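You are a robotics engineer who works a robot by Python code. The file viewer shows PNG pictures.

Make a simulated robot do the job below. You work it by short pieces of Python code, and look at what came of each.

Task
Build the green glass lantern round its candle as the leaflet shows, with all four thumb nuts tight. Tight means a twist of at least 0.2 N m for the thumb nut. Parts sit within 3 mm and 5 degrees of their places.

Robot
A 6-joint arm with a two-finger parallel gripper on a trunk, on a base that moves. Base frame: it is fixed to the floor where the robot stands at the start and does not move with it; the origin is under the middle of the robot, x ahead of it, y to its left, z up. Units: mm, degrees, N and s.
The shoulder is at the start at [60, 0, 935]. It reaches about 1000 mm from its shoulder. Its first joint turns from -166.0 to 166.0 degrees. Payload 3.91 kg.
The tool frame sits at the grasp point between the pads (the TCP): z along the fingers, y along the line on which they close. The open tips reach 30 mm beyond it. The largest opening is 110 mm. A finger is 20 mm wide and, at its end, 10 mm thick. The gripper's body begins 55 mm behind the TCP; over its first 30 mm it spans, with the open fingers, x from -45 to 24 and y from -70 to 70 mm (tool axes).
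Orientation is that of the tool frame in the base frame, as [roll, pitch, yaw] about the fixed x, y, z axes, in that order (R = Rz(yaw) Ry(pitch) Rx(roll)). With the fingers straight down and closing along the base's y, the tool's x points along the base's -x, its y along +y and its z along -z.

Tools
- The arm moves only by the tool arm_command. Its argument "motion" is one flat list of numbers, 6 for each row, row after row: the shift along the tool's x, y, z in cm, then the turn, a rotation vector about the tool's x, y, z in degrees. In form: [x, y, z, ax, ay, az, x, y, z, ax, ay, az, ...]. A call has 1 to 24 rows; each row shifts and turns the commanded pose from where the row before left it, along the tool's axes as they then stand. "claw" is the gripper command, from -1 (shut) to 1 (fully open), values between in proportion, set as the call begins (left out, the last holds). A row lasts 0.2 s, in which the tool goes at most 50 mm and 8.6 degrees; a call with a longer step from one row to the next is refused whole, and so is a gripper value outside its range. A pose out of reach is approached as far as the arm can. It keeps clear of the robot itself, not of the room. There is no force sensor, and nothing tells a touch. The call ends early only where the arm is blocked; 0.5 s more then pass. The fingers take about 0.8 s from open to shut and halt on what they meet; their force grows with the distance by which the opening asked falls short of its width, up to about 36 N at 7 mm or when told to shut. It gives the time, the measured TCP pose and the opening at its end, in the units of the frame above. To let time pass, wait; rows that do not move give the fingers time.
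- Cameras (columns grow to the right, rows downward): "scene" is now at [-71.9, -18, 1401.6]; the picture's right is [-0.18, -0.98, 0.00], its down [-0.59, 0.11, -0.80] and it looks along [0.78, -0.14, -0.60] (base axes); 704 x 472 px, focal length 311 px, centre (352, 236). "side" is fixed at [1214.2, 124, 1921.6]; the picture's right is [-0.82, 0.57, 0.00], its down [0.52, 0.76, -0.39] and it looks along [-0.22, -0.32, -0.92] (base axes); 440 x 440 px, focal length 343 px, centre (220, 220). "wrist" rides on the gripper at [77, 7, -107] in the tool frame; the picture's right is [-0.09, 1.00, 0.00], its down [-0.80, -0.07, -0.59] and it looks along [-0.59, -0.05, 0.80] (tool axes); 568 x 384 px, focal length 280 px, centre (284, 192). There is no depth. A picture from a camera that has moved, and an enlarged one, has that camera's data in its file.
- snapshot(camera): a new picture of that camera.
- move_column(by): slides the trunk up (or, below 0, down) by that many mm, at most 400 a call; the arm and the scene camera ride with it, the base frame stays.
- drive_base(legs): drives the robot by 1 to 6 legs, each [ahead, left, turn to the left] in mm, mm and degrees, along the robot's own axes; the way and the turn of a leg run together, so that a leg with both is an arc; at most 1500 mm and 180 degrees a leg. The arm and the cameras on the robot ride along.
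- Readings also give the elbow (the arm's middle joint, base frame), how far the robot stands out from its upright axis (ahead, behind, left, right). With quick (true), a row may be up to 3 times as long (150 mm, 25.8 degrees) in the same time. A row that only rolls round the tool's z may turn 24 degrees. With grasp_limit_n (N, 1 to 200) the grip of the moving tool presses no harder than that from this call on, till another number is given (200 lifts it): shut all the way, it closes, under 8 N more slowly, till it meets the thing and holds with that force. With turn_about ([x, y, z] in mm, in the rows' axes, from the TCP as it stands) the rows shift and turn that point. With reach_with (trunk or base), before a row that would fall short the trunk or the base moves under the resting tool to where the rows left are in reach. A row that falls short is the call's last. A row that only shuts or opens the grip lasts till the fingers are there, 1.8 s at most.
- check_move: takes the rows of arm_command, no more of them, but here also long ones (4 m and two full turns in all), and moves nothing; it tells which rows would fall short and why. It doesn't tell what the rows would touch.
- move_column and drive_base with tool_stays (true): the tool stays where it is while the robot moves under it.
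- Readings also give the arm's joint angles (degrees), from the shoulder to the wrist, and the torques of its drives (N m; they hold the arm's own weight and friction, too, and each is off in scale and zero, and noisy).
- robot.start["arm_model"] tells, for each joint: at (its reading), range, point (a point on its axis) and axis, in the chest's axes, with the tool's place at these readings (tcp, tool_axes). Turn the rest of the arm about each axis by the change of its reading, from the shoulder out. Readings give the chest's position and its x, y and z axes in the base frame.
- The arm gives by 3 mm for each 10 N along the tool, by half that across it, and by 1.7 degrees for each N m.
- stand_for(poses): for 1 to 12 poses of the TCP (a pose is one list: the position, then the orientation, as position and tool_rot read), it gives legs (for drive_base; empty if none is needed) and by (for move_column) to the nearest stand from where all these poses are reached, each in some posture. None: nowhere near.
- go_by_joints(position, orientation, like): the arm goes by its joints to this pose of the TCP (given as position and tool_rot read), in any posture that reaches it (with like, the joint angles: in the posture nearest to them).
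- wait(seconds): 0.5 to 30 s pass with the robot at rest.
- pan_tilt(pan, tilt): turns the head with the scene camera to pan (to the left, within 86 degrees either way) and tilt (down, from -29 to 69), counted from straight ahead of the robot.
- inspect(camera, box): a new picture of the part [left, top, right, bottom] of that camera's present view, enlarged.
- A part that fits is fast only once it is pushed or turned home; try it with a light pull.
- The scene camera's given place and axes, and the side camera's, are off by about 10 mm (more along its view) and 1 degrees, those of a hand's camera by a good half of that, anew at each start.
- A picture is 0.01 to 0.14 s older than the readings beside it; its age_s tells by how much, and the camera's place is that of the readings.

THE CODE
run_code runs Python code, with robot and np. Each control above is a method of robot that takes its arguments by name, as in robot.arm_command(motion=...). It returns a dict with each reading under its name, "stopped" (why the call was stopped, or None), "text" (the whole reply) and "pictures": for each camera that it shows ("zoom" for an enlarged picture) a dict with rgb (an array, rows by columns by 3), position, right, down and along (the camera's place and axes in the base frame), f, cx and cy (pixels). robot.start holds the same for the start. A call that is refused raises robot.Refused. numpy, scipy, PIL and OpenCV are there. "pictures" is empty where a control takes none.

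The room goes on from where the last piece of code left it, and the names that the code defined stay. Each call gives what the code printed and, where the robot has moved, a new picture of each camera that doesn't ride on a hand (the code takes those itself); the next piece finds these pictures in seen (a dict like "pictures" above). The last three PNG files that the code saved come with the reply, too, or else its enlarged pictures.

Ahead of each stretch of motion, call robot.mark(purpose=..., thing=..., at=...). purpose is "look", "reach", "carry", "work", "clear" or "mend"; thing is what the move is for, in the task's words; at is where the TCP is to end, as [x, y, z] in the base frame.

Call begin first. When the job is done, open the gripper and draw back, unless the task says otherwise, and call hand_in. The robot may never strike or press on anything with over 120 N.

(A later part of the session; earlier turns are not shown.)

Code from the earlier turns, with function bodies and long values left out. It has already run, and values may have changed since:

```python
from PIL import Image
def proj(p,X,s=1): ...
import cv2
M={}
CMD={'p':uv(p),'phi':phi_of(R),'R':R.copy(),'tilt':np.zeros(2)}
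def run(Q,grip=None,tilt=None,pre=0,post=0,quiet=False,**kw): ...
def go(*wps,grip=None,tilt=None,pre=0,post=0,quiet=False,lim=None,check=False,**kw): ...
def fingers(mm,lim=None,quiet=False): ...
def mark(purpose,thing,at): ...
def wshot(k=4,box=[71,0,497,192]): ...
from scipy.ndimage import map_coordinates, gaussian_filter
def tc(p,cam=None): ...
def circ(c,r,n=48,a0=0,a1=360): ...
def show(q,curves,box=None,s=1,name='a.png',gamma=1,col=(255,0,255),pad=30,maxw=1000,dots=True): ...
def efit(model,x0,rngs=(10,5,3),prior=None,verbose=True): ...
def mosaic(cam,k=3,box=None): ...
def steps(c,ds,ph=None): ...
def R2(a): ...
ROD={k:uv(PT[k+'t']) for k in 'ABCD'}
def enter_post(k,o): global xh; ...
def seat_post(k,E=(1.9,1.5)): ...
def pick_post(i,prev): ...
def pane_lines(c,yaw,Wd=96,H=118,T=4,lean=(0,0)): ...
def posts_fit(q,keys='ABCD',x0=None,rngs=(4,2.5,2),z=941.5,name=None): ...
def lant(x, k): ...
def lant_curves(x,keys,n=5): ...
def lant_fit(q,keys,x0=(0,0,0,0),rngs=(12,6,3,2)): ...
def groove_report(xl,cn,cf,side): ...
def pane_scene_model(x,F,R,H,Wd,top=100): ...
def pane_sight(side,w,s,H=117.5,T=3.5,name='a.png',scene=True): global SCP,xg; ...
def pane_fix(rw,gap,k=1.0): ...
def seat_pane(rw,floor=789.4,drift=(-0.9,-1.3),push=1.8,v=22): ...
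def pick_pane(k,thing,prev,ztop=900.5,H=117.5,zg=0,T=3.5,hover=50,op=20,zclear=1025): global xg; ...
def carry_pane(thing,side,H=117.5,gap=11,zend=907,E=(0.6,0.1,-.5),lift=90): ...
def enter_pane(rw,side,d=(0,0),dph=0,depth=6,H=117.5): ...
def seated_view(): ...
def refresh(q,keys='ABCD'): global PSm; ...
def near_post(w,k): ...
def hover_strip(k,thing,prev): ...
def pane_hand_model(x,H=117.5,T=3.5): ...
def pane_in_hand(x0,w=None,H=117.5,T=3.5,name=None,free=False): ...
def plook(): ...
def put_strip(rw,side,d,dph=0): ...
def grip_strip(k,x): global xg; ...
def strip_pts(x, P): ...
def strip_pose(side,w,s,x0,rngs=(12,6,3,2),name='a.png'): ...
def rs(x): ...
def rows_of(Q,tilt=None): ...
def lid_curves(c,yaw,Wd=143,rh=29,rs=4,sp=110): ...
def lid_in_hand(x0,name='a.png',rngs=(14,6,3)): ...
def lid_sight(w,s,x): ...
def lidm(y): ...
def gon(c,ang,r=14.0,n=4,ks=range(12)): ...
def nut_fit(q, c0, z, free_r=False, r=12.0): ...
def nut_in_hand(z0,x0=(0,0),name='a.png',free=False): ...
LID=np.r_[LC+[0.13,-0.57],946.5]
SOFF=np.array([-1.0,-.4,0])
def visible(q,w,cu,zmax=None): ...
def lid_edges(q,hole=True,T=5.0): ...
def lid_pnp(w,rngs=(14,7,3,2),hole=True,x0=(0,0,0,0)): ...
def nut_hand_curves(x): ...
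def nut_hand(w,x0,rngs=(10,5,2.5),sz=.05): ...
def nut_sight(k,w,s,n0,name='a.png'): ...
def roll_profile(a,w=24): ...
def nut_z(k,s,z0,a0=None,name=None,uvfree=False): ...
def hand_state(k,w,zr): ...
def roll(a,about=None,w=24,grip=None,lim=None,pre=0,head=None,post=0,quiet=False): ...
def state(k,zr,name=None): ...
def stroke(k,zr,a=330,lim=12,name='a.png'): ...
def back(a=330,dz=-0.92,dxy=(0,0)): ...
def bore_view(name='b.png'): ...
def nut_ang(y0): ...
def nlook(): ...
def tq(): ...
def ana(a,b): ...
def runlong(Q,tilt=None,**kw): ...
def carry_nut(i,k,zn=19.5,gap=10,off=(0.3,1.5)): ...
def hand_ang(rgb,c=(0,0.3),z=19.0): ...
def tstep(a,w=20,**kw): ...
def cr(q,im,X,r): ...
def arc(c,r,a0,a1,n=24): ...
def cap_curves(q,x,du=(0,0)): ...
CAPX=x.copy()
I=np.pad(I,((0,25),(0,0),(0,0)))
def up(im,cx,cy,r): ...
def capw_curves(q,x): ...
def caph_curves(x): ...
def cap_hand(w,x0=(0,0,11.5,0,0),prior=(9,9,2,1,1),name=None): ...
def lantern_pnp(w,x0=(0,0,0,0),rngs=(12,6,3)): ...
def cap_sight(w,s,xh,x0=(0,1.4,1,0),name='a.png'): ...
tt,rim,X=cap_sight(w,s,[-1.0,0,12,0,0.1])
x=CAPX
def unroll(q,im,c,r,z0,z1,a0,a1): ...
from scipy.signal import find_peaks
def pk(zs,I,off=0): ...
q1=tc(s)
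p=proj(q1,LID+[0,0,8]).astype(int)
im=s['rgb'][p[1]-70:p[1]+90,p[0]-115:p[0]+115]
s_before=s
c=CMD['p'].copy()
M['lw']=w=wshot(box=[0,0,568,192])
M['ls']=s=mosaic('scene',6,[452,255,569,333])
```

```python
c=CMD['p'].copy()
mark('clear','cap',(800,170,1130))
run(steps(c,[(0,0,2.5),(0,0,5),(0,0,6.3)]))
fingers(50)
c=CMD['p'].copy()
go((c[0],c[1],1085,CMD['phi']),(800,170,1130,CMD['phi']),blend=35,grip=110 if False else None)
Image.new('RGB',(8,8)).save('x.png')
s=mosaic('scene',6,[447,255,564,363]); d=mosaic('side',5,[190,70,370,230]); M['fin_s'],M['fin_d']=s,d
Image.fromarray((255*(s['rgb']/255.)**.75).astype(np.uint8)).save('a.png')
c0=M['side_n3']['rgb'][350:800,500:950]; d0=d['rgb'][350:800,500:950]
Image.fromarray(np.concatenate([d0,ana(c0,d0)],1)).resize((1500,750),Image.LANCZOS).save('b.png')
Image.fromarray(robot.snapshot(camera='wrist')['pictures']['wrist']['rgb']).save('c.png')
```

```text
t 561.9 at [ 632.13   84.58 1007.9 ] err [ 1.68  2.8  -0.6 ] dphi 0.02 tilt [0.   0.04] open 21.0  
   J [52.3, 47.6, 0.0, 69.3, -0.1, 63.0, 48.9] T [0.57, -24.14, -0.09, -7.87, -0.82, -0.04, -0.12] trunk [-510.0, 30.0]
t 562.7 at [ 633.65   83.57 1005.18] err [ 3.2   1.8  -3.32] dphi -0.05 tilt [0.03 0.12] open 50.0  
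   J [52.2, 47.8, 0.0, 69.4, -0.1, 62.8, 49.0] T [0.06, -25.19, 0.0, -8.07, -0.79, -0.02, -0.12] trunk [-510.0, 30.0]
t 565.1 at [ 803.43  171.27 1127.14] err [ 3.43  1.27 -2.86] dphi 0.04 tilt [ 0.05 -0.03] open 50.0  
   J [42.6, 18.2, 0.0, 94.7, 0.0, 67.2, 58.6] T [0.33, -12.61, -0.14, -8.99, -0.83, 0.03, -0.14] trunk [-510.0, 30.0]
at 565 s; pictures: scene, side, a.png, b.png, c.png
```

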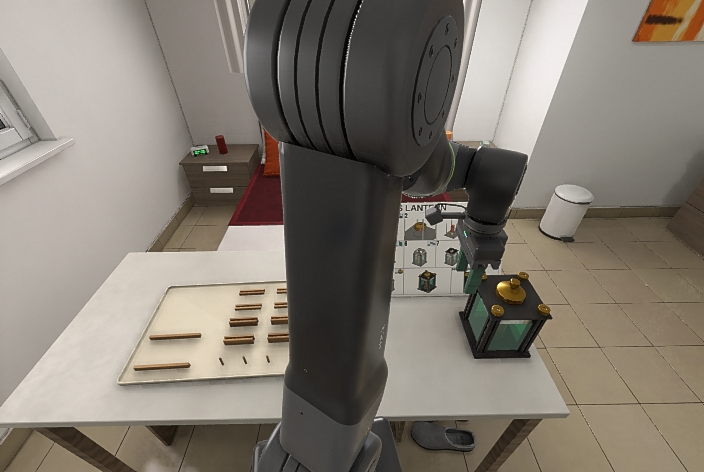

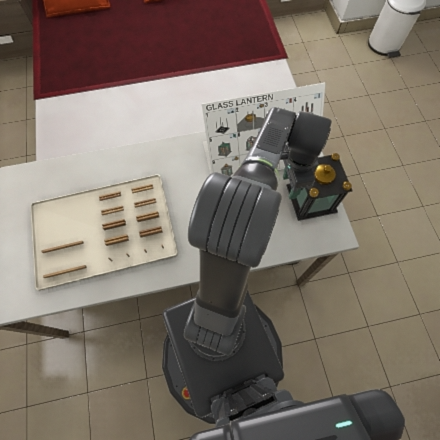

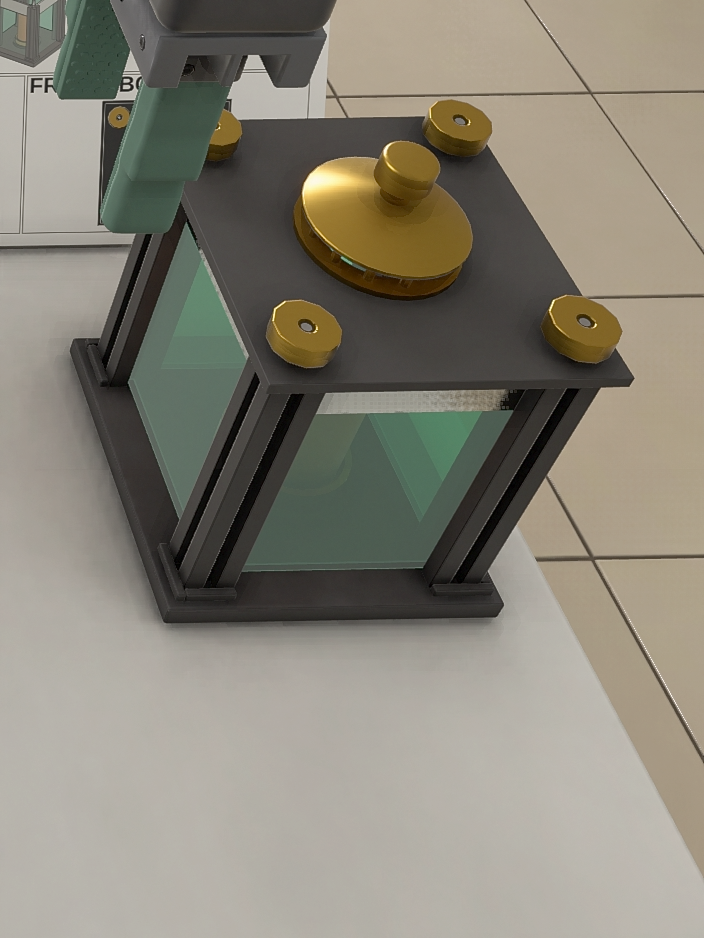

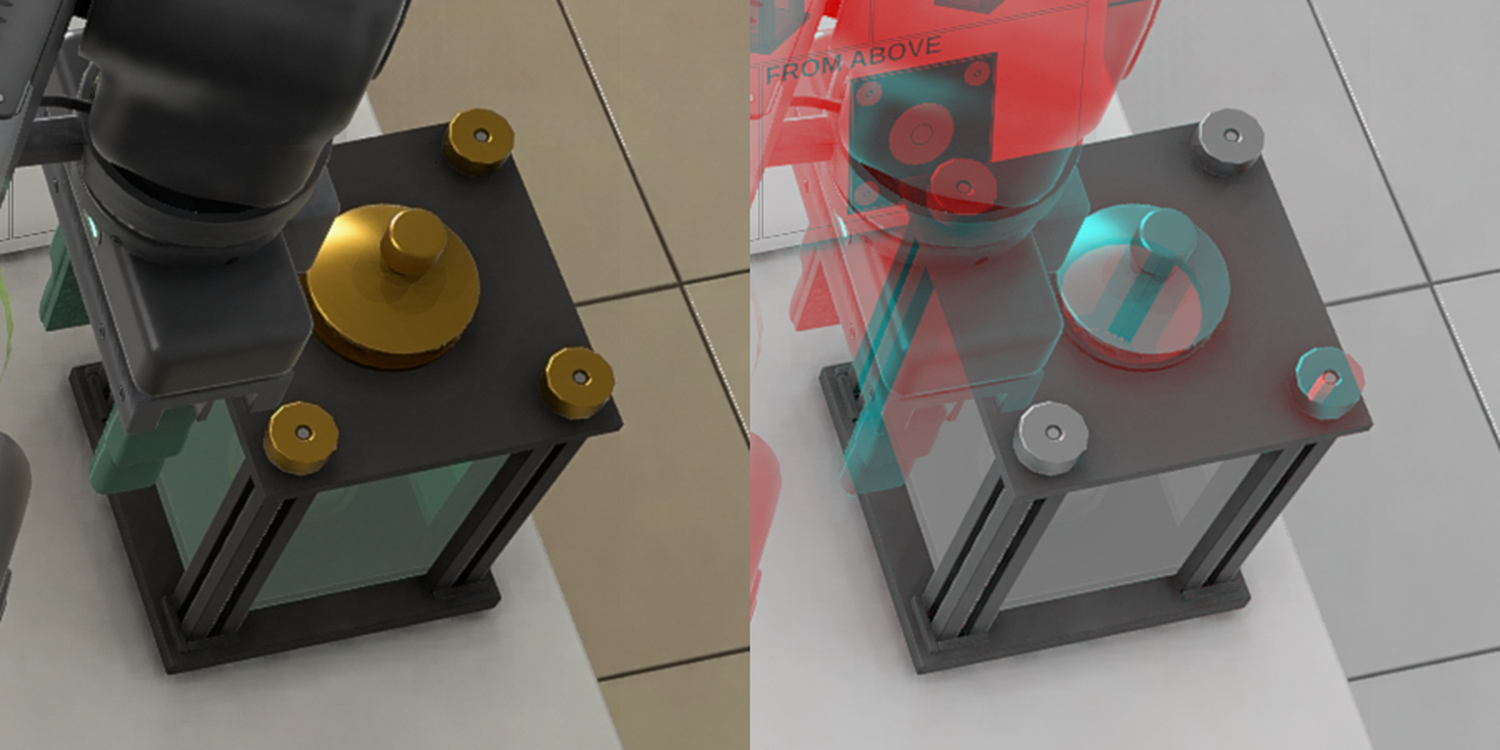

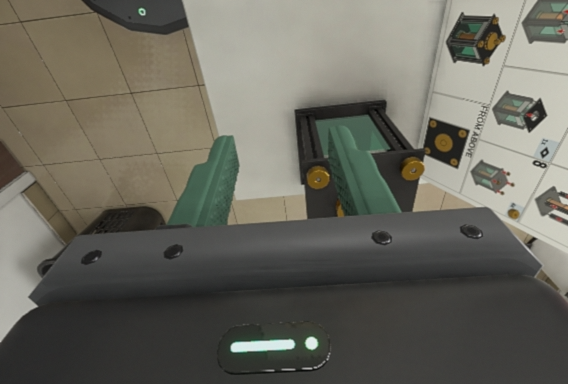

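```python
qs=tc(M['fin_s']); 
d=efit(lambda d:[(qs,circ(ROD[k]+[d[0],d[1],1.5],3.4,20)) for k in 'BCD'],SOFF[:2],rngs=(3,2),verbose=False)
a=np.degrees(np.arctan2(qs['position'][1]-LID[1],qs['position'][0]-LID[0]))
def m(z):
    P=lambda h:[z[0]+h*z[2]/57.3,z[1]+h*z[3]/57.3,946.5+h]
    return [arc(P(13),32.9,a-120,a+120,50),arc(P(3.3),32.9,a-70,a+70,30),arc(P(47.9),10.7,a+100,a+260),arc(P(35.8),10.7,a-80,a+80)]
z=efit(lambda z:[(qs,c) for c in m(z)],[*(LID[:2]+d),0,0],rngs=(3,2))
print('cap - hole',z[:2]-d-LID[:2],'lean',z[2:])
for k in 'BCD': print(k,nut_z(k,M['fin_s'],1.5))
show(qs,m(z),name='a.png',maxw=600,gamma=.7)
t=mosaic('side',3,[20,160,190,300]); Image.fromarray(t['rgb']).save('b.png')
w=mosaic('wrist',4,[280,80,450,200]); Image.fromarray((255*(w['rgb']/255.)**.7).astype(np.uint8)).save('c.png')
```

```text
fit [630.95  83.53  -0.62  -0.81] med res 0.22 sd [0.14 0.13 0.25 0.26]
cap - hole [ 0.13 -0.59] lean [-0.62 -0.81]
B [1.82 9.85 0.1 ]
C [ 1.37  8.85 -0.09]
D [ 1.74 -7.06 -0.17]
at 565 s; pictures: a.png, b.png, c.png
```

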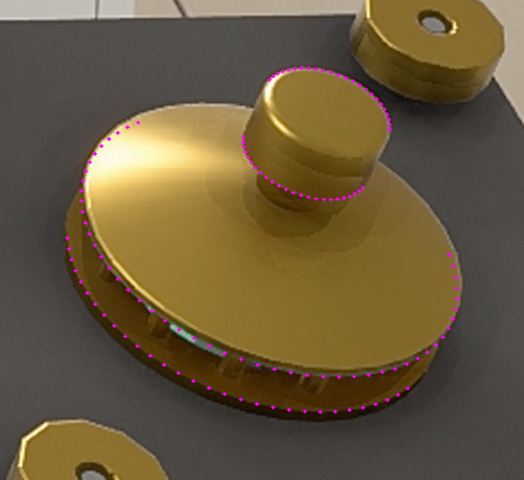

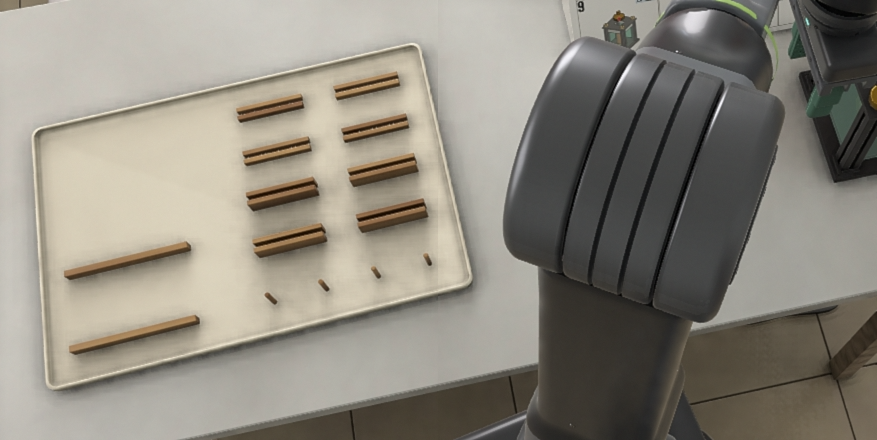

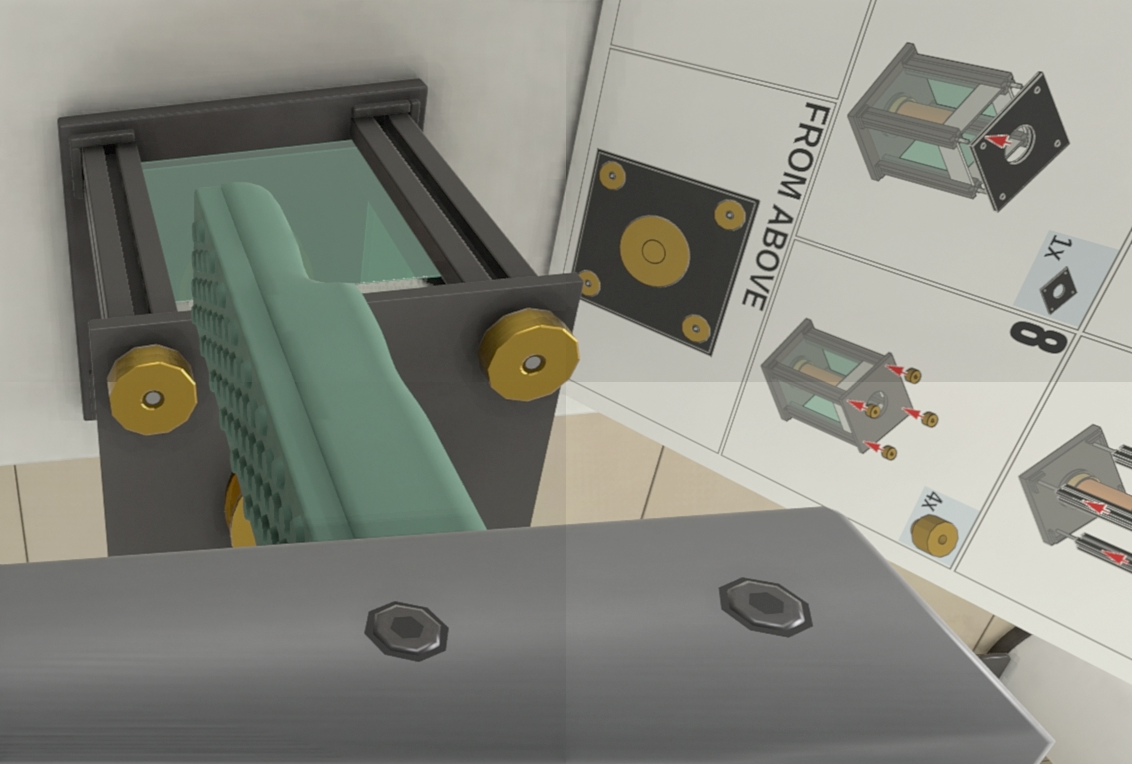

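Request:
hand_in()

```text
Handed in.
```

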